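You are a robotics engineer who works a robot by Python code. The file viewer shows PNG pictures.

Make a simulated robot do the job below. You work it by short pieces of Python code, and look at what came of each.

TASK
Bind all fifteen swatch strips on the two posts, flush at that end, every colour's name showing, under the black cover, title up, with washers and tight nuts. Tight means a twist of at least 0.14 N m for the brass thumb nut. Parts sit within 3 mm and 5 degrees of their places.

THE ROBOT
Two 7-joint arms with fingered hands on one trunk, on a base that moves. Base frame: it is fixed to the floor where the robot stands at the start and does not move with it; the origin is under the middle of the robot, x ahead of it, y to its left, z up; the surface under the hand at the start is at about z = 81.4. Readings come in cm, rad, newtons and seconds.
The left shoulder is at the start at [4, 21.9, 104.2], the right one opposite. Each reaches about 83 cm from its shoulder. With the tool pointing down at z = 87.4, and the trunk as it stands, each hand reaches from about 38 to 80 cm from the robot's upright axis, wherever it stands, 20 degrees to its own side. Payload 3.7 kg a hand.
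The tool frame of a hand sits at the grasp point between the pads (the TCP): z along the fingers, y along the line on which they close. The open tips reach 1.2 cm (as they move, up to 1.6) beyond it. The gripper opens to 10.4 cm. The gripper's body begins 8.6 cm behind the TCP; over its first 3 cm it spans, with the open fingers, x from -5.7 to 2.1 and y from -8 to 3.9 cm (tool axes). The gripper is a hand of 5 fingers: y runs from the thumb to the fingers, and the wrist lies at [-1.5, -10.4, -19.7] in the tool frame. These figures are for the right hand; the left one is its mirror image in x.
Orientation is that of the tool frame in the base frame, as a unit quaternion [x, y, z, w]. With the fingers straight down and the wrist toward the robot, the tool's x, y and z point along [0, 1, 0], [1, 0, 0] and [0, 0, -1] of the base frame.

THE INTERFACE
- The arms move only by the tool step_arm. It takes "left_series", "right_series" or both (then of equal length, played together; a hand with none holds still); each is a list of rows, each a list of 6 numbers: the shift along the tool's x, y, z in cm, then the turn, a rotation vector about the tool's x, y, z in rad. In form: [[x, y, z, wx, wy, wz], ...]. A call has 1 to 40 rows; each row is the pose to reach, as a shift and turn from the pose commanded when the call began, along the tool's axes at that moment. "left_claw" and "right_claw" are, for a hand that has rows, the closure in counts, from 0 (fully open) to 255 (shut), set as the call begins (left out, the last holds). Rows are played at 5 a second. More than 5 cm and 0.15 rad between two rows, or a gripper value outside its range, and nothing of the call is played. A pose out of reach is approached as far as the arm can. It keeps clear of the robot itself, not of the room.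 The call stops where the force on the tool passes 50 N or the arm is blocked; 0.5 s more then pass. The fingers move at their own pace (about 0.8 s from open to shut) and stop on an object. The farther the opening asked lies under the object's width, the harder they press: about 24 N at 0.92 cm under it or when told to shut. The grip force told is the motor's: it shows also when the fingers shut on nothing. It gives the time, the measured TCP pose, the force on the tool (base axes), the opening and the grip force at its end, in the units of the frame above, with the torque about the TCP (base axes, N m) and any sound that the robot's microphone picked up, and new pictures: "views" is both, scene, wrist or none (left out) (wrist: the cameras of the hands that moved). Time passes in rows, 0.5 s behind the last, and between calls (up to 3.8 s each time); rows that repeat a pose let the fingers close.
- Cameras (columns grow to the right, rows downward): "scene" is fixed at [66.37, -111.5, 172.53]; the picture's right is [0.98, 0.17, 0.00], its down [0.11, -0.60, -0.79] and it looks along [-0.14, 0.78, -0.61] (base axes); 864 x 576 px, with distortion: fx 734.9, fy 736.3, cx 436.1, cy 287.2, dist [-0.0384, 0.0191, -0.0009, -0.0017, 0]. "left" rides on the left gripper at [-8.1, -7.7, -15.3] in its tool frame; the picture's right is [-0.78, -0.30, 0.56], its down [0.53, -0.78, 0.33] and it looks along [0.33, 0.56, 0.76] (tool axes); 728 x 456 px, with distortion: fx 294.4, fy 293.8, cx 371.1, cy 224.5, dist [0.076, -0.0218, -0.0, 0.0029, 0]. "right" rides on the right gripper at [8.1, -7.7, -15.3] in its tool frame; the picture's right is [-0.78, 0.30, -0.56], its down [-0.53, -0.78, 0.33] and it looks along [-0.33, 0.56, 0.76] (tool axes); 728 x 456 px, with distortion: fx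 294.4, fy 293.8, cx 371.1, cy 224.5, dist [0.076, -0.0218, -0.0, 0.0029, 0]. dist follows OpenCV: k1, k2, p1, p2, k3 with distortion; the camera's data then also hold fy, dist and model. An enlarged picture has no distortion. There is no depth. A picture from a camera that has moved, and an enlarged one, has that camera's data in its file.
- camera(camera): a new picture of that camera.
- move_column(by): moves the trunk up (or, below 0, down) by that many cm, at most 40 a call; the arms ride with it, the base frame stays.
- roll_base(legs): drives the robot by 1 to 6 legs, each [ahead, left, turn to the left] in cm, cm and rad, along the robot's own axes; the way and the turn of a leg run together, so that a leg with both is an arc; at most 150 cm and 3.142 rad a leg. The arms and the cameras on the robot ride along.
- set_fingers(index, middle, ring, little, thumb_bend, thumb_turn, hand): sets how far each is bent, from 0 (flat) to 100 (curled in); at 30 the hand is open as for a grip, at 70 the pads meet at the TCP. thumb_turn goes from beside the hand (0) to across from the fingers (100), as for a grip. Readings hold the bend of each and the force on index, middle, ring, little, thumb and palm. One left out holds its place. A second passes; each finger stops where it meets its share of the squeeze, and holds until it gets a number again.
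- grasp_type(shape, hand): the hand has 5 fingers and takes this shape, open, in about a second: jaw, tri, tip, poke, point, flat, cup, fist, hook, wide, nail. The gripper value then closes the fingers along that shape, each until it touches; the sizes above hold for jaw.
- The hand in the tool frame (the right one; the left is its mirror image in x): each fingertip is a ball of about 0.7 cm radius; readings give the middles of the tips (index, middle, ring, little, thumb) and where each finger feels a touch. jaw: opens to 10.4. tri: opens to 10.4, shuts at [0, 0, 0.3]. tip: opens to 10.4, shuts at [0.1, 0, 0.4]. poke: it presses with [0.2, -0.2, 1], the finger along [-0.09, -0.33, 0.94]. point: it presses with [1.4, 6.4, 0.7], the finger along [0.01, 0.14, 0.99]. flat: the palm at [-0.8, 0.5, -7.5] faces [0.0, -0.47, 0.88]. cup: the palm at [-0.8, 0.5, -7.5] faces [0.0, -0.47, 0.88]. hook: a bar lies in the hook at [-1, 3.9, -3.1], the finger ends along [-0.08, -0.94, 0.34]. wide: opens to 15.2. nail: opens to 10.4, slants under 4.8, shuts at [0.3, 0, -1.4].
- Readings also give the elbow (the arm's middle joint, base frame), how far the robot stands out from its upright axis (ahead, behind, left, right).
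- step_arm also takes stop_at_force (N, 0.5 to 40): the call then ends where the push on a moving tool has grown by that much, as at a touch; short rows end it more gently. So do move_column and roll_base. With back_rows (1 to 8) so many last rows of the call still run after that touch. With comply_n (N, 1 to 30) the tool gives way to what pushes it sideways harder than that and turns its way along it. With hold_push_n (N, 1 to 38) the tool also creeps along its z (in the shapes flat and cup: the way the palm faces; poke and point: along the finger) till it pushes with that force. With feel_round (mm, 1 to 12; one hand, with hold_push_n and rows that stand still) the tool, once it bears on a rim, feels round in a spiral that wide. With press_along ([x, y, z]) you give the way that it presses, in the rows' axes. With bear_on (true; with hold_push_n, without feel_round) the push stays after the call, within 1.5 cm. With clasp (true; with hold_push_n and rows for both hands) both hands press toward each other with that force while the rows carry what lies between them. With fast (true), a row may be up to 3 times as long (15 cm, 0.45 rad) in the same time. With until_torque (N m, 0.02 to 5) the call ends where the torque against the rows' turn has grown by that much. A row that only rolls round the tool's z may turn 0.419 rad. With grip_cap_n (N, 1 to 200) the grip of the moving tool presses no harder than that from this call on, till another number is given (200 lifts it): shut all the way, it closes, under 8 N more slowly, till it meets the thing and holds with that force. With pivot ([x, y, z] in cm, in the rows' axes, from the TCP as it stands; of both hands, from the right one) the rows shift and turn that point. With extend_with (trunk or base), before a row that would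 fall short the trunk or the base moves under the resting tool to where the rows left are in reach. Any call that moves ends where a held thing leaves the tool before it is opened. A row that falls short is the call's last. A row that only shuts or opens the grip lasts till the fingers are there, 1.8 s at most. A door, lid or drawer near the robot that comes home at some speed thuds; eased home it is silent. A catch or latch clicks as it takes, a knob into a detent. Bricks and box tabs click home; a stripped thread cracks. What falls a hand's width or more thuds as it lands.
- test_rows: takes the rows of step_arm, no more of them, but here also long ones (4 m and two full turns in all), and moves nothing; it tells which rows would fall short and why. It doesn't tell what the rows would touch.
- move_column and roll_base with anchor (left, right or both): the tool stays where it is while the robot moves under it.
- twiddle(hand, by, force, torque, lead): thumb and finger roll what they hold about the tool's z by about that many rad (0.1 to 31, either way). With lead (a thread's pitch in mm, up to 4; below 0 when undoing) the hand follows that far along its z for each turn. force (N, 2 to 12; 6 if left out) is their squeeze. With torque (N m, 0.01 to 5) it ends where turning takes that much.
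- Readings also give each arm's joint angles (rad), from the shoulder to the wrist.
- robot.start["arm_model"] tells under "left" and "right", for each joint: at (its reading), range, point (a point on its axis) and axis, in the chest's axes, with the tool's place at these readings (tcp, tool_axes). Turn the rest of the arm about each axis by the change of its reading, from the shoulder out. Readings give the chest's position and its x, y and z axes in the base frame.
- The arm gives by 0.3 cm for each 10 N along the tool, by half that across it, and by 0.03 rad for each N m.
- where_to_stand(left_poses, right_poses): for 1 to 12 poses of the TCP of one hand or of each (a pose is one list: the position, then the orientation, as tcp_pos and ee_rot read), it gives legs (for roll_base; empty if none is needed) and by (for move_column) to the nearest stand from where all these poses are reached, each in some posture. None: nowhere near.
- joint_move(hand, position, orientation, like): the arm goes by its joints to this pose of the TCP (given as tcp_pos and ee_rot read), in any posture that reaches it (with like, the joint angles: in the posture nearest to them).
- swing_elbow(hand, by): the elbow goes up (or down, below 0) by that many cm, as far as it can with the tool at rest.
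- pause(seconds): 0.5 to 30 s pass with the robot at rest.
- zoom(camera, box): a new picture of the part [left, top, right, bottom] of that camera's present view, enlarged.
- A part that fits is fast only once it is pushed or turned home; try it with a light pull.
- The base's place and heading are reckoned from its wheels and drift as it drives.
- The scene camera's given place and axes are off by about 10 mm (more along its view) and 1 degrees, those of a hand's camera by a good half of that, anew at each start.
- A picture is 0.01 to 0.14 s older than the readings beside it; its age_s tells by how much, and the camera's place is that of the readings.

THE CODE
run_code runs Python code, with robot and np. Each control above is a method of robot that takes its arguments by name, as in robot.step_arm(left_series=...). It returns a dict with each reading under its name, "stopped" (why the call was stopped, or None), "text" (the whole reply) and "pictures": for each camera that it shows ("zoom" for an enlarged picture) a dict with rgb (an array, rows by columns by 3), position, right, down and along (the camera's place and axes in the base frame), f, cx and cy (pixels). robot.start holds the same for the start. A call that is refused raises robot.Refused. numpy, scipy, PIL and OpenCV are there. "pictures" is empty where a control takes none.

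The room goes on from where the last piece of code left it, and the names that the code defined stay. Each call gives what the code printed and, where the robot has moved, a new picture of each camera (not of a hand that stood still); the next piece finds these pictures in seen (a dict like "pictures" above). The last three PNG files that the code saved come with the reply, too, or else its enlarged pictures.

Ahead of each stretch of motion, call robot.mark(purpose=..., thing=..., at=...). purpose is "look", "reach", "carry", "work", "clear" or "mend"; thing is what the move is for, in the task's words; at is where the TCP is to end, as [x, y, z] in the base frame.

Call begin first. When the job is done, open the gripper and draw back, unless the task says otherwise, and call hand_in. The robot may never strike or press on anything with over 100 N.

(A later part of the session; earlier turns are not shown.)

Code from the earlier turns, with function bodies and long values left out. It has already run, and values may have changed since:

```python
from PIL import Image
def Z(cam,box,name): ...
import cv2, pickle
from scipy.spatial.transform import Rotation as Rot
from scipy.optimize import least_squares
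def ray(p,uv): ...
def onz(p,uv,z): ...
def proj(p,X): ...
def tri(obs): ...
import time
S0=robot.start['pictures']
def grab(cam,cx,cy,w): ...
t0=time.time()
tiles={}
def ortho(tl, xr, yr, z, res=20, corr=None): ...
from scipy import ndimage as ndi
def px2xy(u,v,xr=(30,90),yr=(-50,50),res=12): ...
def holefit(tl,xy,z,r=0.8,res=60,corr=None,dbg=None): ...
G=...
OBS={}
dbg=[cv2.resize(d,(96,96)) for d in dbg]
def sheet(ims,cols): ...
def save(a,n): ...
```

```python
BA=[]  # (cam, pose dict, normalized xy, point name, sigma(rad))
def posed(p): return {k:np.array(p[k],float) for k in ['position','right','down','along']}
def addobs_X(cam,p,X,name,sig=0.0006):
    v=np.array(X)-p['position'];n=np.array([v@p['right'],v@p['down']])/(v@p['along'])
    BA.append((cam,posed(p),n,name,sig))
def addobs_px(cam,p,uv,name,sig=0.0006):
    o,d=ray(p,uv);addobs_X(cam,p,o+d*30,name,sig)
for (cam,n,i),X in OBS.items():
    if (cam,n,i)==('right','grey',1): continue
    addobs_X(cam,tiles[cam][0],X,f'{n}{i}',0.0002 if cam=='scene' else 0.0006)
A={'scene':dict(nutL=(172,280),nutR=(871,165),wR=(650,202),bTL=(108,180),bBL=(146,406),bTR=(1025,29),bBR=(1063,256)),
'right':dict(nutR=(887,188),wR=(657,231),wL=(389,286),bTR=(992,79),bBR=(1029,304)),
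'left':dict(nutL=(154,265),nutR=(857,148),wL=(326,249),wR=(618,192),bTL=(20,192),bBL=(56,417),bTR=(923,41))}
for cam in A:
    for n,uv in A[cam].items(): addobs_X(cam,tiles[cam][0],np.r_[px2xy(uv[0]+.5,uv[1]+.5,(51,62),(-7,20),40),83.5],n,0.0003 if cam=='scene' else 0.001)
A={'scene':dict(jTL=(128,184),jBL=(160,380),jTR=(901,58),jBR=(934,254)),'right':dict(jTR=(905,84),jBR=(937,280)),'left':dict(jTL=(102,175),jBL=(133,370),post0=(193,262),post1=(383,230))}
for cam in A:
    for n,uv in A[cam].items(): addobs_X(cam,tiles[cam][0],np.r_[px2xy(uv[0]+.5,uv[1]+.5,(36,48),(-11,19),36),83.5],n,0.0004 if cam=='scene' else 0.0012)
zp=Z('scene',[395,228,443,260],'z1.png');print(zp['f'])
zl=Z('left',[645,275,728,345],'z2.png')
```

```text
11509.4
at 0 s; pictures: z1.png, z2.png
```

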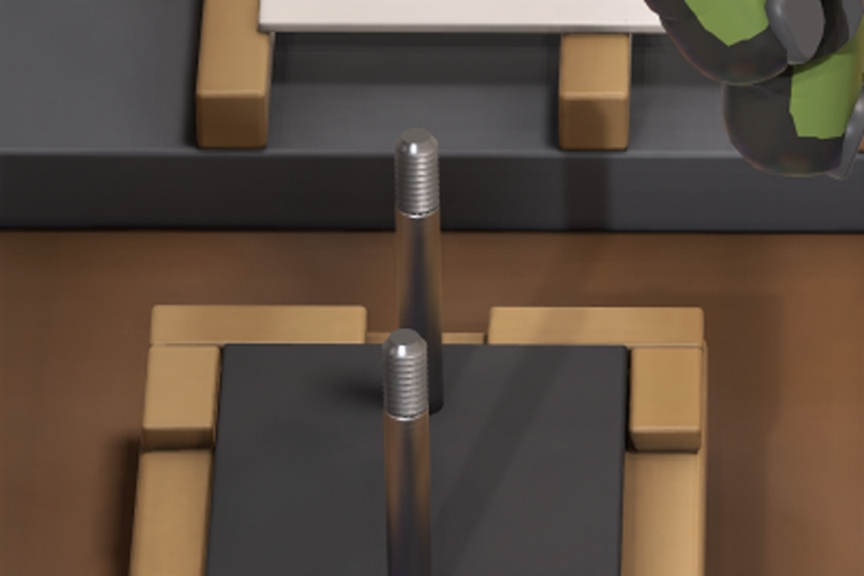

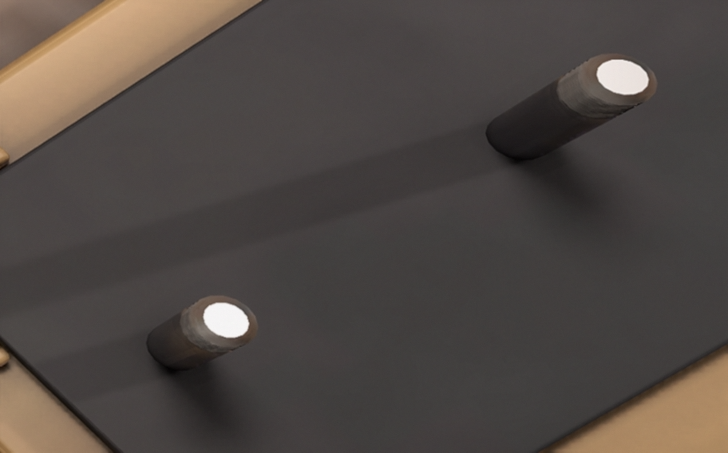

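```python
addobs_px('scene',zp,(416,137),'post0',0.0002);addobs_px('scene',zp,(404,337),'post1',0.0002)
BA[:]=[b for b in BA if not(b[0]=='left' and b[3] in('post0','post1'))]
addobs_px('left',zl,(226,320),'post0');addobs_px('left',zl,(623,77),'post1')
CAL={c:np.zeros(6) for c in ['scene','left','right']}
def applycal(p,c):
    M=np.stack([p['right'],p['down'],p['along']],1).astype(float)
    u,_,vt=np.linalg.svd(M);M=u@vt
    M2=M@Rot.from_rotvec(c[3:]).as_matrix()
    q=dict(p);q['position']=np.array(p['position'])+M@c[:3];q['right'],q['down'],q['along']=M2.T
    return q
def C(cam): return lambda p: applycal(p,CAL[cam])
STR=['blue','purple','pink','grey','green','cream','orange','red','gold','yellow','brown','teal','white','tan','silver']
PT={}
FIX={}  # name: (X, sigma)
def solveBA(verbose=True):
    names=sorted({b[3] for b in BA});idx={n:i for i,n in enumerate(names)}
    X0=[]
    for n in names:
        if n in PT: X0.append(PT[n]);continue
        b=[b for b in BA if b[3]==n][0];p=b[1];d=b[2][0]*p['right']+b[2][1]*p['down']+p['along']
        X0.append(FIX[n][0] if n in FIX else p['position']+d*(83.5-p['position'][2])/d[2])
    cams=['scene','left','right']
    ci=np.array([cams.index(b[0]) for b in BA]);pi=np.array([idx[b[3]] for b in BA])
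    Ms=[]
    for b in BA:
        u,_,vt=np.linalg.svd(np.stack([b[1]['right'],b[1]['down'],b[1]['along']],1));Ms.append(u@vt)
    Ms=np.array(Ms);Ps=np.array([b[1]['position'] for b in BA]);N=np.array([b[2] for b in BA]);SG=np.array([b[4] for b in BA])
    hs=[idx[s+i] for s in STR for i in '01' if s+i in idx]
    prs=[(idx[s+'0'],idx[s+'1']) for s in STR+['cover','post'] if s+'0' in idx and s+'1' in idx]
    def f(x):
        c=x[:18].reshape(3,6);zs,sp=x[18:20];X=x[20:].reshape(-1,3)
        Rc=Rot.from_rotvec(c[:,3:]).as_matrix()
        v=np.einsum('nji,nj->ni',Ms,X[pi]-Ps)-c[ci,:3]
        v=np.einsum('nji,nj->ni',Rc[ci],v)
        r=[((v[:,:2]/v[:,2:]-N)/SG[:,None]).ravel()]
        r.append((c/np.array([[.8,.8,1.5,.012,.012,.012],[.4,.4,.6,.007,.007,.007],[.4,.4,.6,.007,.007,.007]])).ravel())
        r.append((X[hs,2]-zs)/0.01)
        r.append([(np.linalg.norm(X[a]-X[b])-sp)/0.01 for a,b in prs])
        for g in (['jTL','jBL','jTR','jBR'],['bTL','bBL','bTR','bBR'],['post0','post1'],['nutL','nutR'],['cover0','cover1']):
            z=X[[idx[n] for n in g],2];r.append((z-z.mean())/0.02)
        for n,(P,s) in FIX.items():
            if n in idx: r.append((X[idx[n]]-P)/s)
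        return np.concatenate(r)
    x0=np.r_[np.concatenate([CAL[c] for c in cams]),83.5,4.73,np.ravel(X0)]
    s=least_squares(f,x0,loss='soft_l1',x_scale='jac')
    x=s.x
    for i,c in enumerate(cams): CAL[c]=x[6*i:6*i+6]
    for n in names: PT[n]=x[20+3*idx[n]:23+3*idx[n]]
    cov=np.linalg.pinv(s.jac.T@s.jac);sd=np.sqrt(np.diag(cov))
    r=f(x)[:2*len(BA)].reshape(-1,2)
    if verbose:
        for i,c in enumerate(cams): print(c,CAL[c][:3],np.degrees(CAL[c][3:]),'sd',sd[6*i:6*i+3],np.degrees(sd[6*i+3:6*i+6]))
        print('zs,sp',x[18:20],sd[18:20],'rms',np.sqrt((r**2).mean()),'post sd',sd[20+3*idx['post0']:23+3*idx['post0']])
        print('outliers',[(BA[i][0],BA[i][3],r[i].round(1)) for i in np.where(np.abs(r).max(1)>3)[0]])
    return x[18],x[19]
ZS,SP=solveBA()
for n in PT: print(n,PT[n])
```

```text
scene [-0.074 -0.107 -0.587] [ 0.002 -0.039  0.197] sd [0.554 0.507 1.302] [0.057 0.192 0.155]
left [ 0.257  0.185 -0.296] [-0.07   0.144  0.208] sd [0.416 0.376 0.442] [0.215 0.145 0.199]
right [-0.001 -0.454  0.18 ] [ 0.109 -0.342  0.104] sd [0.33  0.402 0.393] [0.168 0.191 0.191]
zs,sp [83.423  4.744] [0.595 0.052] rms 0.14266149091687655 post sd [0.406 0.41  0.559]
outliers []
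bBL [51.449 18.339 82.224]
bBR [55.257 -5.03  82.225]
bTL [57.242 19.256 82.227]
bTR [61.053 -4.071 82.224]
blue0 [ 80.075 -10.524  83.423]
blue1 [ 75.393 -11.284  83.424]
brown0 [47.256 44.48  83.423]
brown1 [42.616 43.493 83.423]
cover0 [ 77.558 -28.963  83.514]
cover1 [ 72.877 -29.729  83.514]
cream0 [ 55.021 -32.636  83.423]
cream1 [ 50.338 -33.396  83.424]
gold0 [70.244 39.932 83.423]
gold1 [65.563 39.17  83.423]
green0 [ 56.324 -23.406  83.423]
green1 [ 51.642 -24.169  83.423]
grey0 [ 56.463 -14.363  83.423]
grey1 [ 51.781 -15.123  83.423]
jBL [37.161 15.089 83.281]
jBR [40.613 -6.544 83.279]
jTL [42.619 15.942 83.281]
jTR [46.094 -5.641 83.278]
nutL [54.844 15.908 83.457]
nutR [57.71  -1.669 83.458]
orange0 [ 58.005 -41.166  83.422]
orange1 [ 53.324 -41.931  83.423]
pink0 [ 81.623 -37.304  83.423]
pink1 [ 76.947 -38.104  83.423]
post0 [40.121 14.103 87.693]
post1 [40.878  9.419 87.699]
purple0 [ 81.411 -18.821  83.423]
purple1 [ 76.744 -19.667  83.425]
red0 [70.897 31.031 83.423]
red1 [66.216 30.267 83.423]
teal0 [47.034 36.165 83.424]
teal1 [42.352 35.402 83.423]
wL [55.663 11.391 82.412]
wR [56.749  4.202 83.205]
white0 [43.868 26.994 83.423]
white1 [39.186 26.236 83.423]
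yellow0 [68.594 49.741 83.423]
yellow1 [63.912 48.976 83.423]
at 0 s; pictures: none, as the robot has not moved
```

```python
def orthoF(tl,org,ang,ur,vr,z,res=20,corr=None):
    # up = +u (heading ang), right = -v
    us=ur[1]-(np.arange(int(round((ur[1]-ur[0])*res)))+.5)/res
    vs=vr[1]-(np.arange(int(round((vr[1]-vr[0])*res)))+.5)/res
    U,V=np.meshgrid(us,vs,indexing='ij');c,s=np.cos(ang),np.sin(ang)
    X=np.stack([org[0]+U*c-V*s,org[1]+U*s+V*c,np.full(U.shape,z)],-1)
    out=np.zeros(X.shape,np.uint8);best=np.zeros(X.shape[:2])
    for p in tl:
        q=corr(p) if corr else p
        uv=proj(q,X).astype(np.float32)
        H,W=p['rgb'].shape[:2]
        m=np.minimum(np.minimum(uv[...,0],W-1-uv[...,0]),np.minimum(uv[...,1],H-1-uv[...,1]))
        im=cv2.remap(p['rgb'],uv[...,0],uv[...,1],cv2.INTER_LINEAR)
        sl=m>best;out[sl]=im[sl];best[sl]=m[sl]
    return out
ANG=np.radians(9.24)
def grid(im,ur,vr,res,step=2):
    im=im.copy()
    for u in np.arange(np.ceil(ur[0]/step)*step,ur[1],step):
        r=int((ur[1]-u)*res);cv2.line(im,(0,r),(12,r),(255,255,0),1);cv2.putText(im,f'{u:g}',(14,r+4),0,0.4,(255,255,0),1)
    for v in np.arange(np.ceil(vr[0]/step)*step,vr[1],step):
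        c=int((vr[1]-v)*res);cv2.line(im,(c,0),(c,12),(255,255,0),1);cv2.putText(im,f'{v:g}',(c-8,24),0,0.4,(255,255,0),1)
    return im
save(grid(orthoF(tiles['scene'],(0,0),ANG,(30,82),(16,60),ZS,20,C('scene')),(30,82),(16,60),20),'a.png')
save(grid(orthoF(tiles['scene'],(0,0),ANG,(30,82),(-58,-14),ZS,20,C('scene')),(30,82),(-58,-14),20),'b.png')
def T(X): c,s=np.cos(ANG),np.sin(ANG);return np.array([X[0]*c+X[1]*s,-X[0]*s+X[1]*c,*X[2:]])
def Ti(U): c,s=np.cos(ANG),np.sin(ANG);return np.array([U[0]*c-U[1]*s,U[0]*s+U[1]*c,*U[2:]])
for n in PT: print(n,T(PT[n]))
```

```text
bBL [53.726  9.84  82.224]
bBR [ 53.733 -13.837  82.225]
bTL [59.591  9.815 82.227]
bTR [ 59.607 -13.821  82.224]
blue0 [ 77.346 -23.245  83.423]
blue1 [ 72.603 -23.244  83.424]
brown0 [53.785 36.315 83.423]
brown1 [49.047 36.085 83.423]
cover0 [ 71.901 -41.041  83.514]
cover1 [ 67.158 -41.045  83.514]
cream0 [ 49.066 -41.047  83.423]
cream1 [ 44.323 -41.046  83.424]
gold0 [75.745 28.135 83.423]
gold1 [71.002 28.134 83.423]
green0 [ 51.835 -32.146  83.423]
green1 [ 47.091 -32.148  83.423]
grey0 [ 53.424 -23.243  83.423]
grey1 [ 48.681 -23.241  83.423]
jBL [39.102  8.926 83.281]
jBR [ 39.036 -12.98   83.279]
jTL [44.626  8.891 83.281]
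jTR [ 44.59  -12.969  83.278]
nutL [56.686  6.895 83.457]
nutR [ 56.693 -10.914  83.458]
orange0 [ 50.643 -49.946  83.422]
orange1 [ 45.899 -49.95   83.423]
pink0 [ 74.574 -49.926  83.423]
pink1 [ 69.83  -49.965  83.423]
post0 [41.864  7.477 87.693]
post1 [41.86   2.733 87.699]
purple0 [ 77.333 -31.649  83.423]
purple1 [ 72.59  -31.735  83.425]
red0 [74.96  19.245 83.423]
red1 [70.216 19.242 83.423]
teal0 [52.231 28.143 83.424]
teal1 [47.487 28.143 83.423]
wL [56.769  2.305 82.412]
wR [56.688 -4.965 83.205]
white0 [47.634 19.599 83.423]
white1 [42.89  19.603 83.423]
yellow0 [75.691 38.082 83.423]
yellow1 [70.947 38.078 83.423]
at 0 s; pictures: a.png, b.png
```

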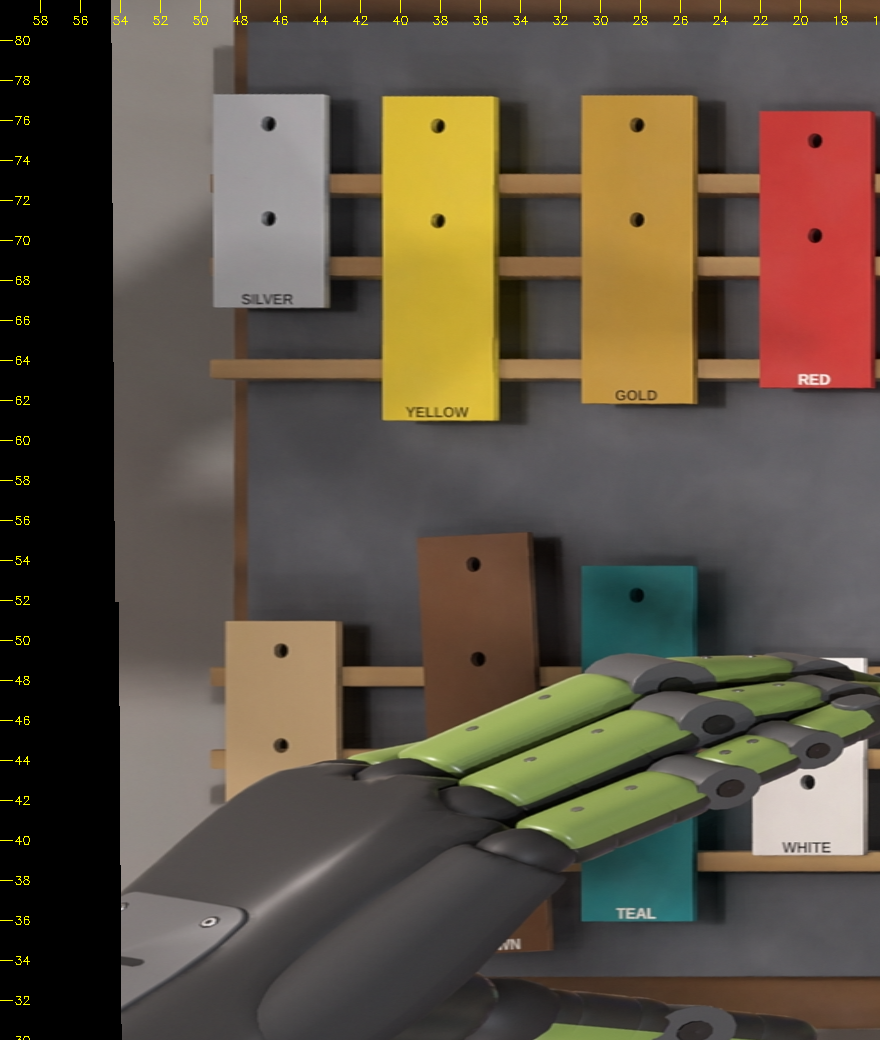

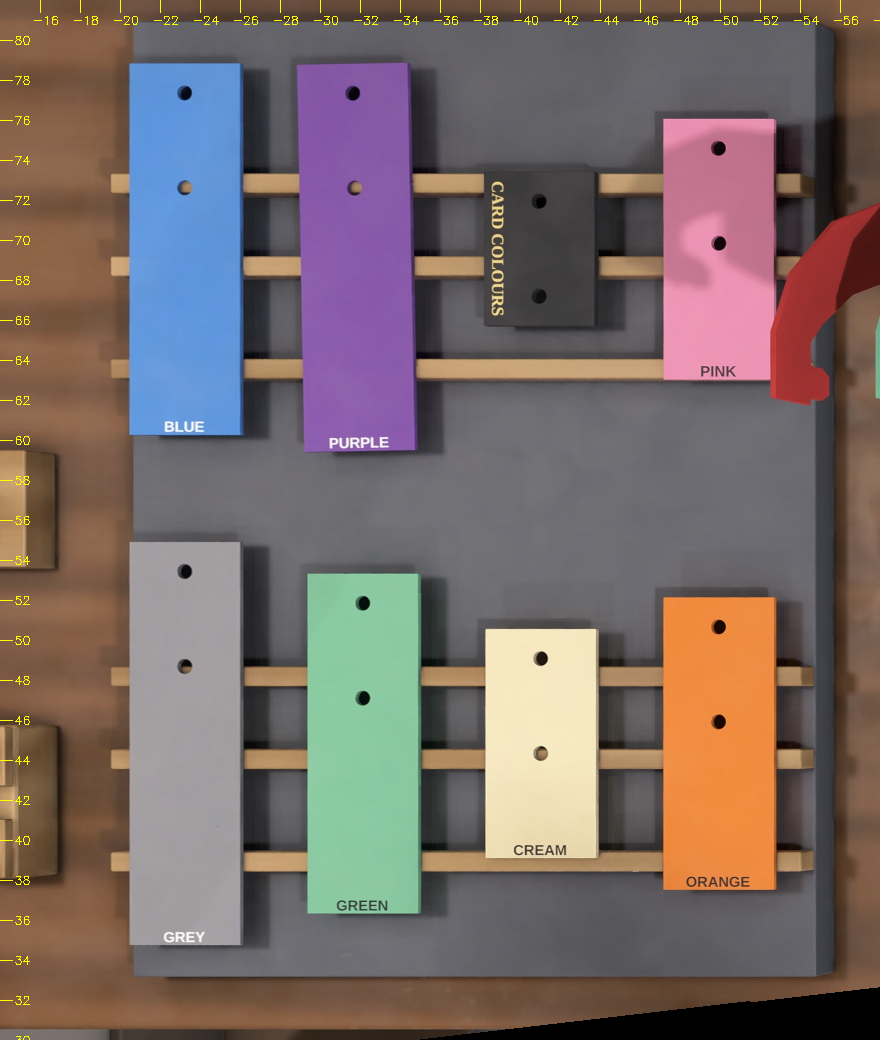

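```python
AM=robot.start['arm_model']
def fk(h,q,chest=(0.2,0,104.2),full=False):
    m=AM[h];R=np.eye(3);t=np.zeros(3);pts=[];axs=[]
    for i in range(7):
        a=np.array(m['axis'][i]);p=np.array(m['point'][i])
        pts.append(R@p+t+chest);axs.append(R@a)
        Ri=Rot.from_rotvec(a*(q[i]-m['at'][i])).as_matrix()
        t=R@(p-Ri@p)+t;R=R@Ri
    P=R@np.array(m['tcp'])+t+chest;Rt=R@np.array(m['tool_axes']).T
    return (P,Rt,np.array(pts),np.array(axs)) if full else (P,Rt)
def ik(h,P,R,q0,chest=(0.2,0,104.2),wm=0.0,wq=0.01):
    rg=np.array(AM[h]['range']);mid=rg.mean(1);hw=(rg[:,1]-rg[:,0])/2
    q0=np.clip(q0,rg[:,0]+1e-3,rg[:,1]-1e-3)
    def f(q):
        p,r=fk(h,q,chest)
        return np.r_[p-P,30*Rot.from_matrix(r@R.T).as_rotvec(),wq*(q-q0),wm*((q-mid)/hw)**6]
    s=least_squares(f,q0,bounds=(rg[:,0],rg[:,1]),max_nfev=60)
    e=np.linalg.norm(f(s.x)[:6]);mar=np.min(np.minimum(s.x-rg[:,0],rg[:,1]-s.x))
    return s.x,e,mar
def Rdown(yaw,tilt=0.):
    # yaw = heading of the tool's y; tilt about the tool's y
    y=np.array([np.cos(yaw),np.sin(yaw),0]);z=np.array([0,0,-1.]);x=np.cross(y,z)
    return np.stack([x,y,z],1)@Rot.from_rotvec([0,tilt,0]).as_matrix()
for h in ['left','right']:
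    print(fk(h,robot.start[h+'_joint angles'])[0],robot.start[h+'_tcp_pos'])
pick={'left':[(46,36),(46,46),(46,19.6),(70.8,19.2),(70.8,38),(70.8,46.6)],'right':[(46,-23.2),(46,-50),(70.8,-23.2),(70.8,-41),(70.8,-50)]}
for h in ['left','right']:
  for dz in [-10,0,10,18]:
    out=[]
    ch=(0.2,0,104.2+dz)
    qj,e,m=ik(h,Ti([41.9,1,86]),Rdown(ANG),np.array(AM[h]['at']),ch,wm=0.3)
    print(h,dz,'jig',round(e,2),round(m,2),qj,'elbow',fk(h,qj,ch,True)[2][3])
    for uv in pick[h]:
        q=qj
        for s in np.linspace(0,1,5)[1:]:
            q,e,m=ik(h,Ti([41.9+(uv[0]-41.9)*s,1+(uv[1]-1)*s,84]),Rdown(ANG-np.pi/2*s),q,ch,wm=0.3)
        print('    ',uv,round(e,2),round(m,2),q,fk(h,q,ch,True)[2][3])
```

```text
[ 47.509  27.504 105.495] [47.67, 27.56, 105.18]
[ 45.577 -21.017 113.665] [45.76, -20.9, 113.43]
left -10 jig 0.0 0.35 [ 2.216  0.527 -1.825  2.16   1.443 -1.456  1.775] elbow [ 26.982  36.155 110.995]
     (46, 36) 0.0 0.36 [ 1.898  1.402 -1.652  1.448  2.228 -1.646 -1.257] [11.001 52.816 96.487]
     (46, 46) 0.0 0.18 [ 2.106  1.379 -1.919  1.085  2.236 -1.824 -1.564] [11.155 52.666 97.732]
     (46, 19.6) 0.0 0.58 [ 1.565  1.193 -1.257  1.755  2.097 -1.426 -0.8  ] [17.508 50.664 94.839]
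     (70.8, 19.2) 4.0 0.1 [ 1.693  0.352 -1.085  0.135  1.71  -1.684 -1.532] [34.07  31.142 98.955]
     (70.8, 38) 8.07 0.1 [ 1.721  0.623 -1.273  0.133  1.829 -1.758 -1.775] [30.503 38.848 98.912]
     (70.8, 46.6) 11.14 0.1 [ 1.739  0.732 -1.375  0.133  1.881 -1.757 -1.884] [28.514 41.622 98.868]
left 0 jig 0.0 0.27 [ 1.932  0.51  -1.885  2.239  1.119 -1.478  1.939] elbow [ 30.991  35.713 113.861]
     (46, 36) 0.0 0.52 [ 1.093  1.424 -1.04   1.497  2.131 -1.486 -1.367] [ 10.127  53.015 102.281]
     (46, 46) 0.0 0.37 [ 1.532  1.434 -1.546  1.143  2.213 -1.638 -1.682] [ 10.353  53.033 104.096]
     (46, 19.6) 0.0 0.71 [ 1.124  1.198 -1.032  1.803  1.936 -1.299 -0.888] [16.357 50.797 99.539]
     (70.8, 19.2) 3.43 0.1 [ 1.527  0.351 -1.023  0.135  1.678 -1.571 -1.624] [ 34.416  31.194 104.032]
     (70.8, 38) 7.48 0.1 [ 1.533  0.623 -1.09   0.133  1.718 -1.653 -1.858] [ 30.844  38.947 104.246]
     (70.8, 46.6) 10.54 0.1 [ 1.539  0.732 -1.128  0.133  1.729 -1.656 -1.96 ] [ 28.849  41.738 104.377]
left 10 jig 0.0 0.32 [ 1.575  0.508 -1.9    2.195  0.767 -1.534  1.97 ] elbow [ 32.667  35.66  113.8  ]
     (46, 36) 0.0 0.62 [ 0.535  1.303 -0.62   1.436  1.998 -1.384 -1.481] [ 10.294  52.171 106.942]
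     (46, 46) 0.0 0.48 [ 0.77   1.338 -0.888  1.071  2.11  -1.53  -1.798] [ 11.084  52.397 108.839]
     (46, 19.6) 0.0 0.77 [ 0.771  1.122 -0.881  1.743  1.785 -1.19  -1.009] [ 15.529  49.794 104.32 ]
     (70.8, 19.2) 4.1 0.1 [ 1.361  0.343 -0.943  0.135  1.636 -1.436 -1.717] [ 34.036  31.014 109.139]
     (70.8, 38) 8.07 0.1 [ 1.351  0.608 -0.94   0.133  1.644 -1.523 -1.941] [ 30.599  38.687 109.596]
     (70.8, 46.6) 11.08 0.1 [ 1.345  0.715 -0.926  0.133  1.625 -1.531 -2.036] [ 28.678  41.465 109.888]
left 18 jig 0.0 0.44 [ 1.243  0.522 -1.823  2.077  0.486 -1.539  1.88 ] elbow [ 30.824  36.03  112.677]
     (46, 36) 0.0 0.68 [ 0.411  1.162 -0.571  1.304  1.9   -1.328 -1.6  ] [ 11.027  50.563 110.488]
     (46, 46) 0.0 0.53 [ 0.6    1.185 -0.754  0.906  2.015 -1.482 -1.924] [ 12.713  50.759 112.217]
     (46, 19.6) 0.0 0.9 [ 0.61   1.027 -0.858  1.618  1.706 -1.104 -1.139] [ 15.272  48.244 108.524]
     (70.8, 19.2) 5.52 0.1 [ 1.234  0.331 -0.905  0.134  1.634 -1.312 -1.792] [ 33.252  30.692 113.408]
     (70.8, 38) 9.38 0.1 [ 1.21   0.585 -0.785  0.133  1.554 -1.408 -2.006] [ 30.018  38.217 114.025]
     (70.8, 46.6) 12.32 0.1 [ 1.208  0.695 -0.922  0.133  1.692 -1.409 -2.097] [ 28.205  40.968 114.429]
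right -10 jig 0.0 0.54 [ 2.127  0.138 -1.723  1.865 -1.713  1.343 -1.526] elbow [ 31.066 -24.351 110.787]
     (46, -23.2) 0.0 0.29 [ 2.23   0.243 -2.195  1.568 -1.307  1.718 -0.697] [ 29.361 -28.003 112.466]
     (46, -50) 0.0 0.29 [ 2.112  0.84  -2.108  1.455 -1.818  1.721 -1.253] [ 23.768 -44.429 104.962]
     (70.8, -23.2) 7.24 0.1 [ 1.729 -0.235 -1.812  0.133 -1.93   1.646 -1.455] [ 34.113 -12.668  98.614]
     (70.8, -41) 7.11 0.1 [ 1.718  0.022 -1.831  0.133 -1.953  1.492 -1.659] [ 35.505 -20.697  98.467]
     (70.8, -50) 8.43 0.1 [ 1.709  0.149 -1.79   0.133 -2.004  1.39  -1.752] [ 35.436 -24.724  98.242]
right 0 jig 0.0 0.51 [ 1.894  0.108 -1.815  1.936 -1.997  1.344 -1.371] elbow [ 34.266 -23.446 113.927]
     (46, -23.2) 0.0 0.33 [ 1.98   0.272 -2.154  1.616 -1.503  1.673 -0.54 ] [ 32.888 -28.862 115.626]
     (46, -50) 0.0 0.37 [ 1.845  0.889 -2.006  1.504 -1.971  1.637 -1.133] [ 24.834 -45.438 109.258]
     (70.8, -23.2) 6.73 0.1 [ 1.571 -0.235 -1.767  0.134 -2.018  1.542 -1.373] [ 34.424 -12.663 103.925]
     (70.8, -41) 6.63 0.1 [ 1.566  0.025 -1.755  0.133 -2.046  1.389 -1.575] [ 35.784 -20.76  103.781]
     (70.8, -50) 8.0 0.1 [ 1.56   0.153 -1.728  0.133 -2.071  1.287 -1.67 ] [ 35.673 -24.823 103.647]
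right 10 jig 0.0 0.48 [ 1.653  0.075 -1.933  1.897 -2.271  1.33  -1.284] elbow [ 35.746 -22.467 116.198]
     (46, -23.2) 0.0 0.36 [ 1.704  0.275 -2.112  1.556 -1.723  1.647 -0.459] [ 34.875 -28.911 117.413]
     (46, -50) 0.0 0.48 [ 1.566  0.871 -1.915  1.443 -2.114  1.524 -1.048] [ 25.897 -44.987 113.503]
     (70.8, -23.2) 7.41 0.1 [ 1.413 -0.227 -1.729  0.133 -2.111  1.416 -1.288] [ 34.07  -12.87  109.227]
     (70.8, -41) 7.36 0.1 [ 1.415  0.029 -1.723  0.133 -2.107  1.262 -1.485] [ 35.367 -20.872 109.079]
     (70.8, -50) 8.76 0.1 [ 1.412  0.155 -1.712  0.133 -2.106  1.163 -1.578] [ 35.239 -24.89  109.036]
right 18 jig 0.0 0.41 [ 1.483  0.04  -2.044  1.789 -2.453  1.27  -1.232] elbow [ 35.595 -21.43  118.61 ]
     (46, -23.2) 0.0 0.39 [ 1.476  0.258 -2.064  1.428 -1.904  1.62  -0.455] [ 34.923 -28.324 118.41 ]
     (46, -50) 0.0 0.61 [ 1.375  0.803 -1.886  1.311 -2.196  1.401 -0.998] [ 26.857 -43.446 117.121]
     (70.8, -23.2) 8.83 0.1 [ 1.295 -0.217 -1.767  0.133 -2.123  1.299 -1.216] [ 33.339 -13.203 113.622]
     (70.8, -41) 8.83 0.1 [ 1.301  0.033 -1.771  0.133 -2.093  1.147 -1.405] [ 34.557 -21.016 113.472]
     (70.8, -50) 10.25 0.1 [ 1.302  0.156 -1.779  0.132 -2.066  1.05  -1.496] [ 34.432 -24.936 113.501]
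at 0 s; pictures: none, as the robot has not moved
```

```python
za=Z('scene',[40,200,460,576],'a.png')
zb=Z('scene',[280,430,780,576],'b.png')
def pose7(P,R): return list(map(float,np.r_[P,Rot.from_matrix(R).as_quat()]))
for var in [0,np.pi]:
    L=[pose7(Ti([41.9,1,85]),Rdown(ANG+var))]+[pose7(Ti([*uv,84]),Rdown(ANG-np.pi/2+var)) for uv in pick['left']]
    Rr=[pose7(Ti([41.9,1,85]),Rdown(ANG+var))]+[pose7(Ti([*uv,84]),Rdown(ANG-np.pi/2+var)) for uv in pick['right']]
    print(var,'L',robot.where_to_stand(left_poses=L)['text'])
    print(var,'R',robot.where_to_stand(right_poses=Rr)['text'])
    print(var,'both',robot.where_to_stand(left_poses=L,right_poses=Rr)['text'])
```

```text
0 L legs: [[15.0, 22.5, 0.0]]
by: 10.0
0 R legs: [[15.0, 0.0, 0.0], [0.0, 0.0, 0.262]]
by: 0.0
0 both legs: None
by: None
3.141592653589793 L legs: [[15.0, 0.0, 0.0]]
by: 0.0
3.141592653589793 R legs: [[22.5, -15.0, 0.0], [0.0, 0.0, 0.262]]
by: 10.0
3.141592653589793 both legs: None
by: None
at 0 s; pictures: scene, a.png, b.png
```

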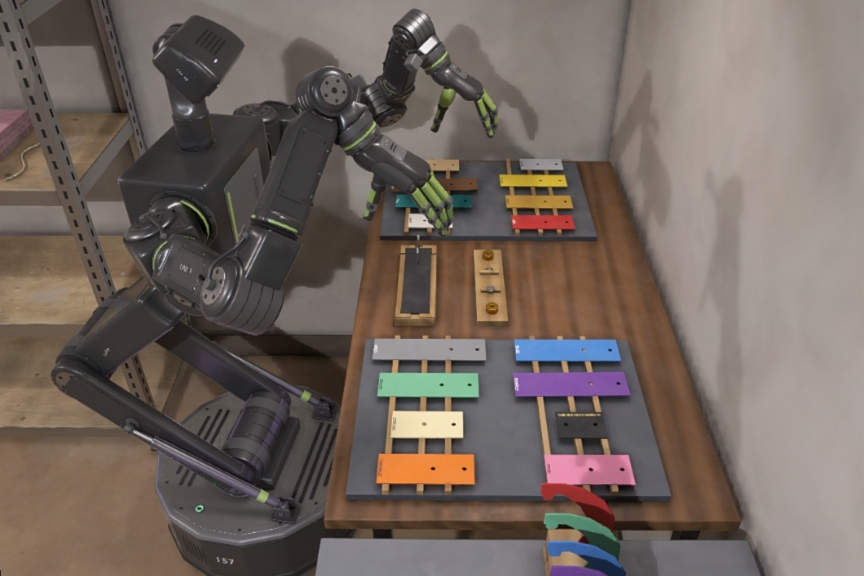

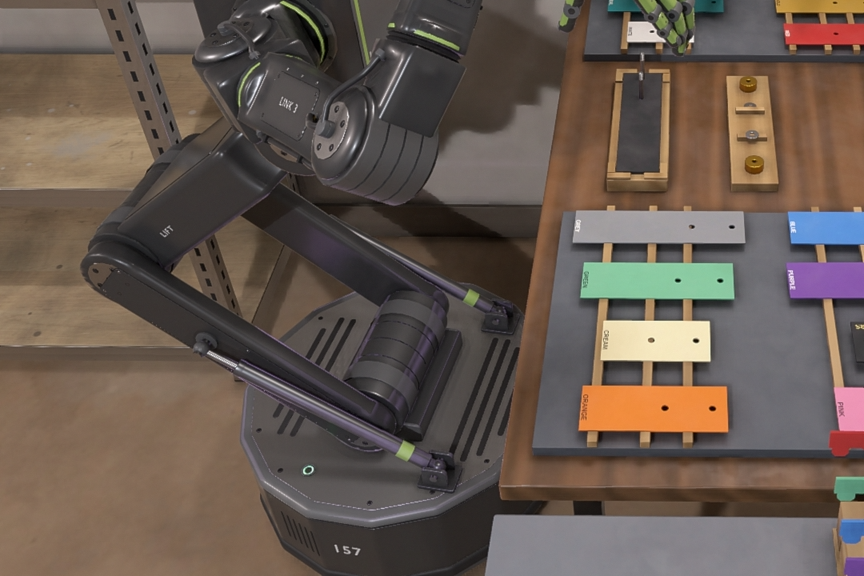

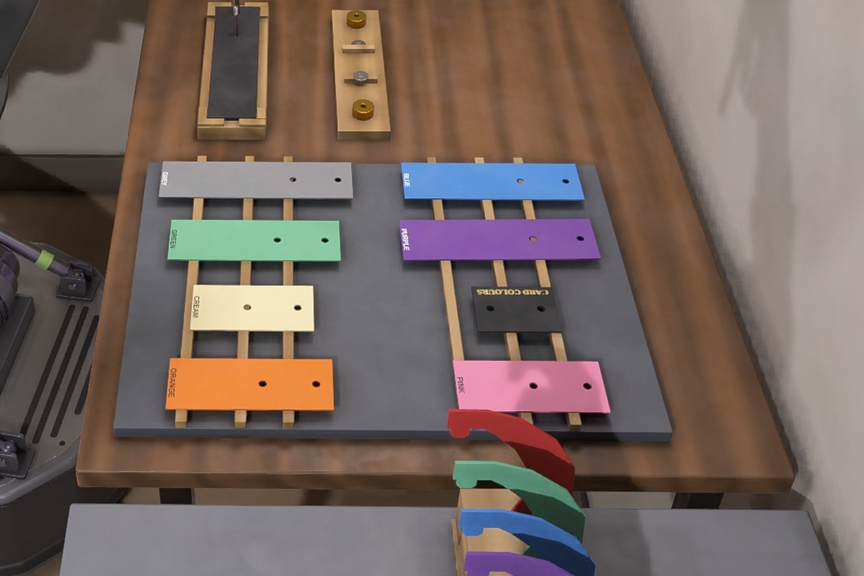

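```python
za=Z('scene',[220,300,380,400],'a.png')
zb=Z('scene',[520,60,720,200],'b.png')
zc=Z('left',[180,200,480,456],'c.png')
s=applycal(S0['scene'],CAL['scene'])
for uv in [(300,352),(340,354)]: print(T(onz(s,uv,0)))
for uv in [(612,162),(740,521),(325,519),(385,161)]: print(T(onz(s,uv,81.0)))
```

```text
[-2.485 65.97   0.   ]
[11.505 65.104  0.   ]
[91.483 52.372 81.   ]
[ 90.891 -57.373  81.   ]
[ 30.248 -57.375  81.   ]
[31.616 52.349 81.   ]
at 0 s; pictures: a.png, b.png, c.png
```

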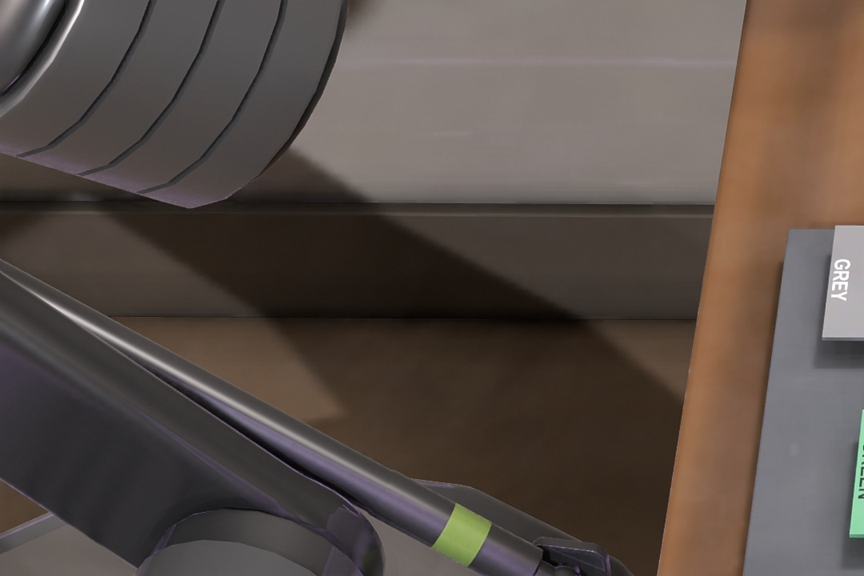

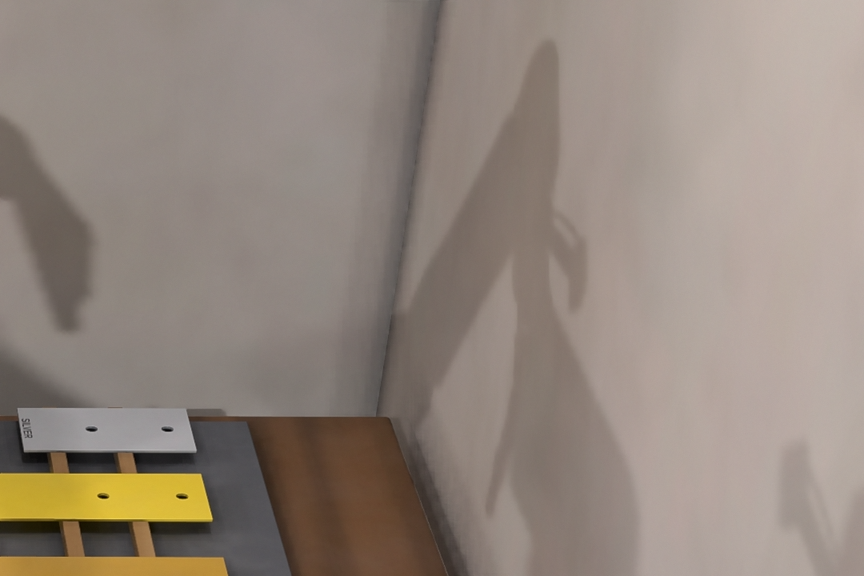

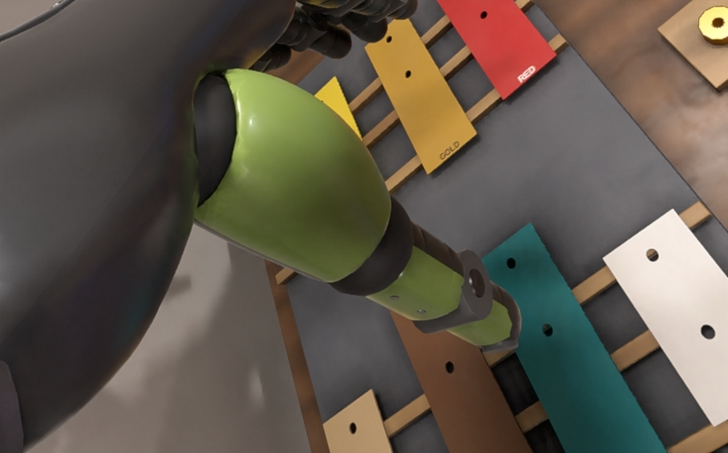

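```python
print(T(onz(applycal(za,CAL['scene']),(600,319),0)))
def toRobot(P,R,b):
    # b=(u,v,heading rel. table) ; P,R in the base frame -> robot's own frame
    o=Ti([b[0],b[1],0]);Rb=Rot.from_rotvec([0,0,ANG+b[2]]).as_matrix()
    return Rb.T@(P-o),Rb.T@R
def fastik(h,P,R,q0,chest,it=40):
    rg=np.array(AM[h]['range']);mid=rg.mean(1);hw=(rg[:,1]-rg[:,0])/2;q=np.array(q0,float)
    for k in range(it):
        p,r,pts,ax=fk(h,q,chest,True)
        e=np.r_[P-p,30*Rot.from_matrix(R@r.T).as_rotvec()]
        J=np.vstack([np.cross(ax,p-pts).T,30*ax.T])
        Jp=J.T@np.linalg.inv(J@J.T+1.0*np.eye(6))
        g=-((q-mid)/hw)**7*0.3
        dq=Jp@e+(np.eye(7)-Jp@J)@g
        dq*=min(1,0.3/(np.abs(dq).max()+1e-9))
        q=np.clip(q+dq,rg[:,0]+.02,rg[:,1]-.02)
    p,r=fk(h,q,chest);e=np.linalg.norm(np.r_[P-p,30*Rot.from_matrix(R@r.T).as_rotvec()])
    return q,e,np.min(np.minimum(q-rg[:,0],rg[:,1]-q))
def evalstand(h,b,dz,var,q0=None,verbose=False):
    ch=np.array((0.2,0,104.2+dz));res=[]
    q=np.array(AM[h]['at'])
    P,R=toRobot(Ti([41.9,0,86]),Rdown(ANG),b);q,e,m=fastik(h,P,R,q,ch,30)
    if var!=0:
        for s in np.linspace(0,1,4)[1:]:
            P,R=toRobot(Ti([41.9,0,86]),Rdown(ANG+var*s),b);q,e,m=fastik(h,P,R,q,ch,15)
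    qj=q;res.append((e,m))
    if verbose: print('jig',round(e,2),round(m,2),q,fk(h,q,ch,True)[2][[3,5]].ravel())
    for uv in pick[h]:
        q=qj
        for s in (0.5,1):
            P,R=toRobot(Ti([41.9+(uv[0]-41.9)*s,(uv[1])*s,84]),Rdown(ANG+var-np.pi/2*s),b);q,e,m=fastik(h,P,R,q,ch,15)
        res.append((e,m))
        if verbose: print(uv,round(e,2),round(m,2),q,fk(h,q,ch,True)[2][[3,5]].ravel())
    return np.array(res)
t0=time.time()
for bu in [10,13,16]:
  for dz in [0,10,18]:
    s=f'{bu} {dz} '
    for h in ['left','right']:
        for var in [0,np.pi,-np.pi]:
            r=evalstand(h,(bu,-1,0),dz,var)
            s+=f' | {h[0]}{var:+.0f} e{r[:,0].max():.1f} m{r[:,1].min():.2f}'
    print(s)
print(time.time()-t0)
```

```text
[ 8.527 64.105  0.   ]
10 0  | l+0 e7.9 m0.12 | l+3 e27.6 m0.02 | l-3 e41.1 m0.02 | r+0 e0.0 m0.13 | r+3 e59.6 m0.02 | r-3 e8.4 m0.29
10 10  | l+0 e7.4 m0.02 | l+3 e28.0 m0.02 | l-3 e38.9 m0.02 | r+0 e0.0 m0.22 | r+3 e65.4 m0.02 | r-3 e9.6 m0.32
10 18  | l+0 e10.3 m0.02 | l+3 e47.4 m0.02 | l-3 e38.3 m0.02 | r+0 e0.0 m0.31 | r+3 e35.9 m0.02 | r-3 e12.3 m0.32
13 0  | l+0 e5.3 m0.02 | l+3 e28.9 m0.02 | l-3 e39.2 m0.02 | r+0 e0.0 m0.10 | r+3 e63.3 m0.02 | r-3 e5.8 m0.02
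13 10  | l+0 e5.6 m0.05 | l+3 e29.2 m0.02 | l-3 e0.0 m0.21 | r+0 e0.0 m0.16 | r+3 e43.4 m0.02 | r-3 e6.8 m0.02
13 18  | l+0 e7.7 m0.02 | l+3 e30.4 m0.02 | l-3 e35.5 m0.02 | r+0 e0.0 m0.29 | r+3 e41.8 m0.02 | r-3 e8.4 m0.32
16 0  | l+0 e2.4 m0.02 | l+3 e30.4 m0.02 | l-3 e37.6 m0.02 | r+0 e0.0 m0.06 | r+3 e62.6 m0.02 | r-3 e3.0 m0.06
16 10  | l+0 e3.9 m0.02 | l+3 e30.2 m0.02 | l-3 e0.0 m0.15 | r+0 e0.0 m0.11 | r+3 e46.0 m0.02 | r-3 e3.9 m0.02
16 18  | l+0 e5.9 m0.02 | l+3 e47.9 m0.02 | l-3 e32.9 m0.02 | r+0 e0.0 m0.24 | r+3 e48.2 m0.02 | r-3 e5.9 m0.02
8.772804975509644
at 0 s; pictures: none, as the robot has not moved
```

```python
pick={'left':[(46,36),(46,46),(46,19.6),(70.8,19.2),(70.8,38),(70.8,46.6)],'right':[(46,-23.2),(46,-50),(70.8,-23.2),(70.8,-41),(70.8,-50)]}
for bu in [12,15]:
 for bv in [2,6,10]:
  for hd in [-0.16,0,0.15,0.3]:
   for dz in [6,14]:
    s=f'{bu} {bv} {hd} {dz} '
    ok=True
    for h in ['left','right']:
        r=evalstand(h,(bu,bv,hd),dz,0)
        s+=f' | {h[0]} e{r[:,0].max():.1f} mj{r[0,1]:.2f} m{r[1:,1].min():.2f}'
        ok&=r[:,0].max()<1.5
    if ok: print(s)
```

```text
12 6 -0.16 6  | l e0.1 mj0.21 m0.20 | r e0.7 mj0.06 m0.02
15 2 -0.16 6  | l e0.0 mj0.03 m0.15 | r e0.0 mj0.08 m0.29
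15 2 -0.16 14  | l e1.2 mj0.13 m0.02 | r e0.0 mj0.18 m0.31
15 6 -0.16 14  | l e0.1 mj0.19 m0.23 | r e0.0 mj0.08 m0.29
15 10 -0.16 14  | l e0.1 mj0.21 m0.21 | r e1.0 mj0.02 m0.02
at 0 s; pictures: none, as the robot has not moved
```

```python
ST=dict(robot.start)
def cur(h): return np.array(ST[h+'_tcp_pos'],float),Rot.from_quat(ST[h+'_ee_rot']).as_matrix()
def rowof(P0,R0,P,R): return list(map(float,np.r_[R0.T@(P-P0),Rot.from_matrix(R0.T@R).as_rotvec()]))
def testway(h,way,b,dz):
    P0,R0=cur(h);rows=[]
    for U,yaw in way:
        P,R=toRobot(Ti(U),Rdown(ANG+yaw),b);P=P-[0,0,dz]
        rows.append(rowof(P0,R0,P,R))
    return robot.test_rows(**{h+'_series':rows})['text']
for b,dz in [((13,4,-.16),10),((13,4,-.16),17)]:
    print(b,dz)
    print('L',testway('left',[([46,10,95],0),([41.9,0,90],0),([41.9,-3,84],0),([41.9,4,90],0),([55,25,92],-.8),([70.8,46.6,88],-np.pi/2),([70.8,46.6,84],-np.pi/2)],b,dz))
    print('R',testway('right',[([46,-10,95],0),([41.9,0,90],0),([41.9,-3,84],0),([41.9,7.5,90],0),([55,-15,92],-.8),([70.8,-23,84],-np.pi/2),([70.8,-50,84],-np.pi/2)],b,dz))
```

```text
(13, 4, -0.16) 10
L left hand would fall short: row 1, 2, 5, 6, 7 (row 1: joint 4 at its end (1 is at the shoulder); short by 7.8 cm and 0.035 rad; the last pose is in reach with the trunk moved by -5.0 cm; with extend_with the robot looks for a place from which the rows are in reach)
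left fingertips at the last pose, as now bent (base frame): [[50.5, 45.5, 73.8], [52.2, 45.6, 73.7], [53.9, 45.8, 74.1], [55.3, 46.3, 76.0], [49.2, 57.1, 74.0]]
R every row is in reach
right fingertips at the last pose, as now bent (base frame): [[67.1, -49.8, 73.8], [65.4, -50.2, 73.7], [63.7, -50.5, 74.1], [62.2, -50.5, 76.0], [64.6, -38.4, 73.9]]
(13, 4, -0.16) 17
L left hand would fall short: row 1, 2, 5, 6, 7 (row 1: joint 4 at its end (1 is at the shoulder); short by 11.2 cm and 0.052 rad; the last pose is in reach with the trunk moved by -15.0 cm; with extend_with the robot looks for a place from which the rows are in reach)
left fingertips at the last pose, as now bent (base frame): [[50.5, 45.5, 66.8], [52.2, 45.7, 66.7], [53.9, 45.8, 67.1], [55.3, 46.4, 69.0], [49.2, 57.1, 67.0]]
R right hand would fall short: row 7 (row 7: the arm is stretched; short by 2.8 cm and 0.0 rad; the last pose is in reach with the trunk moved by -5.0 cm; with extend_with the robot looks for a place from which the rows are in reach)
right fingertips at the last pose, as now bent (base frame): [[67.1, -49.8, 66.8], [65.4, -50.2, 66.7], [63.7, -50.5, 67.1], [62.2, -50.5, 69.0], [64.6, -38.4, 66.9]]
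at 0 s; pictures: scene
```

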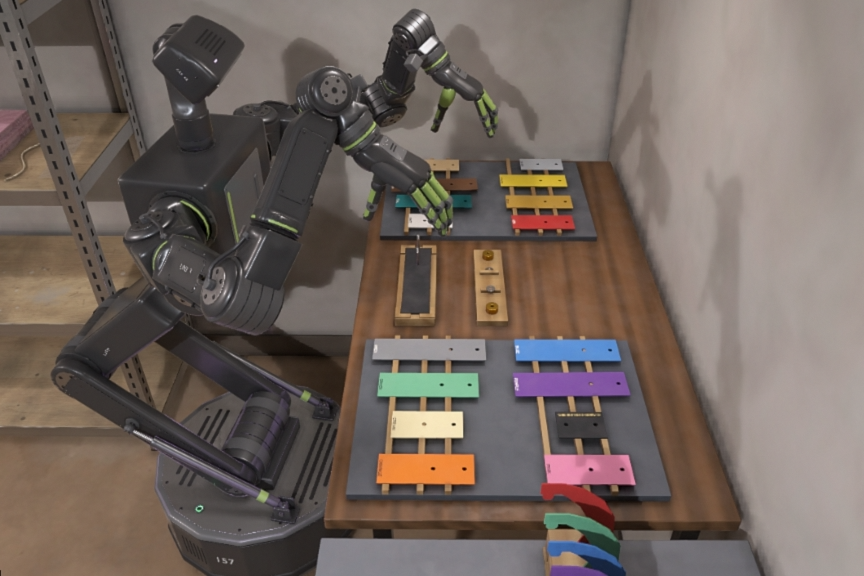

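```python
rng=np.random.default_rng(0)
def multi(h,P,R,ch,n=25):
    rg=np.array(AM[h]['range']);out=[]
    for k in range(n):
        q,e,m=fastik(h,P,R,rng.uniform(rg[:,0],rg[:,1]),ch,60)
        if e<0.05 and not any(np.abs(q-o[0]).max()<0.4 for o in out): out.append((q,m))
    return sorted(out,key=lambda o:-o[1])
b=(12,-1,0);dz=8;ch=np.array((0.2,0,104.2+dz))
for U,yaw in [([41.9,0,86],np.pi),([46,36,84],np.pi/2),([70.8,46.6,84],np.pi/2),([46,19.6,84],np.pi/2)]:
    P,R=toRobot(Ti(U),Rdown(ANG+yaw),b)
    print(U)
    for q,m in multi('left',P,R,ch): print('  ',q,round(m,2),fk('left',q,ch,True)[2][3])
```

```text
[41.9, 0, 86]
   [ 1.584  0.243 -1.799  1.706 -0.941  1.455  1.35 ] 0.55 [ 35.285  27.637 112.281]
   [ 1.454  0.263 -1.646  1.706  2.087 -1.57  -1.718] 0.44 [ 34.955  28.2   108.559]
[46, 36, 84]
   [ 1.697  1.166 -2.053  2.246 -2.052  1.836 -0.464] 0.17 [ 18.155  50.344 113.157]
   [-0.935  2.263  0.423  2.246  1.266 -1.454  2.834] 0.17 [ 21.901  45.775 123.229]
   [ 1.54   1.191 -1.87   2.246  1.051 -1.897  2.642] 0.11 [ 17.529  50.643 111.291]
   [ 0.321 -0.302  0.375  2.246 -1.068 -1.871  0.583] 0.1 [15.469 13.146 83.941]
[70.8, 46.6, 84]
   [ 1.541  0.717 -1.861  0.95  -2.036  1.488 -1.243] 0.52 [ 29.177  41.279 110.993]
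   [ 1.457  0.73  -1.674  0.951  0.979 -1.548  1.864] 0.46 [ 28.82   41.548 109.28 ]
   [ 1.044 -0.003  0.674  0.951 -1.135 -1.473  0.973] 0.4 [32.268 23.055 97.74 ]
   [ 1.074 -0.036  0.765  0.95   1.919  1.428 -2.187] 0.37 [32.652 22.141 98.465]
   [ 1.232  0.705 -1.174  0.951  0.629 -1.681  1.735] 0.33 [ 28.224  41.025 104.627]
   [ 1.229 -0.143  1.166  0.951 -1.593 -1.228  0.92 ] 0.26 [ 34.134  19.191 102.454]
   [ 1.25  -0.151  1.214  0.95   1.504  1.204 -2.22 ] 0.25 [ 34.289  18.98  103.005]
   [ 1.546 -0.159  1.871  0.95   0.834  0.913 -2.078] 0.24 [ 35.626  18.753 110.938]
[46, 19.6, 84]
   [ 1.824  0.496 -2.175  2.175 -1.618  1.695  0.054] 0.31 [ 32.063  35.539 118.419]
at 0 s; pictures: none, as the robot has not moved
```

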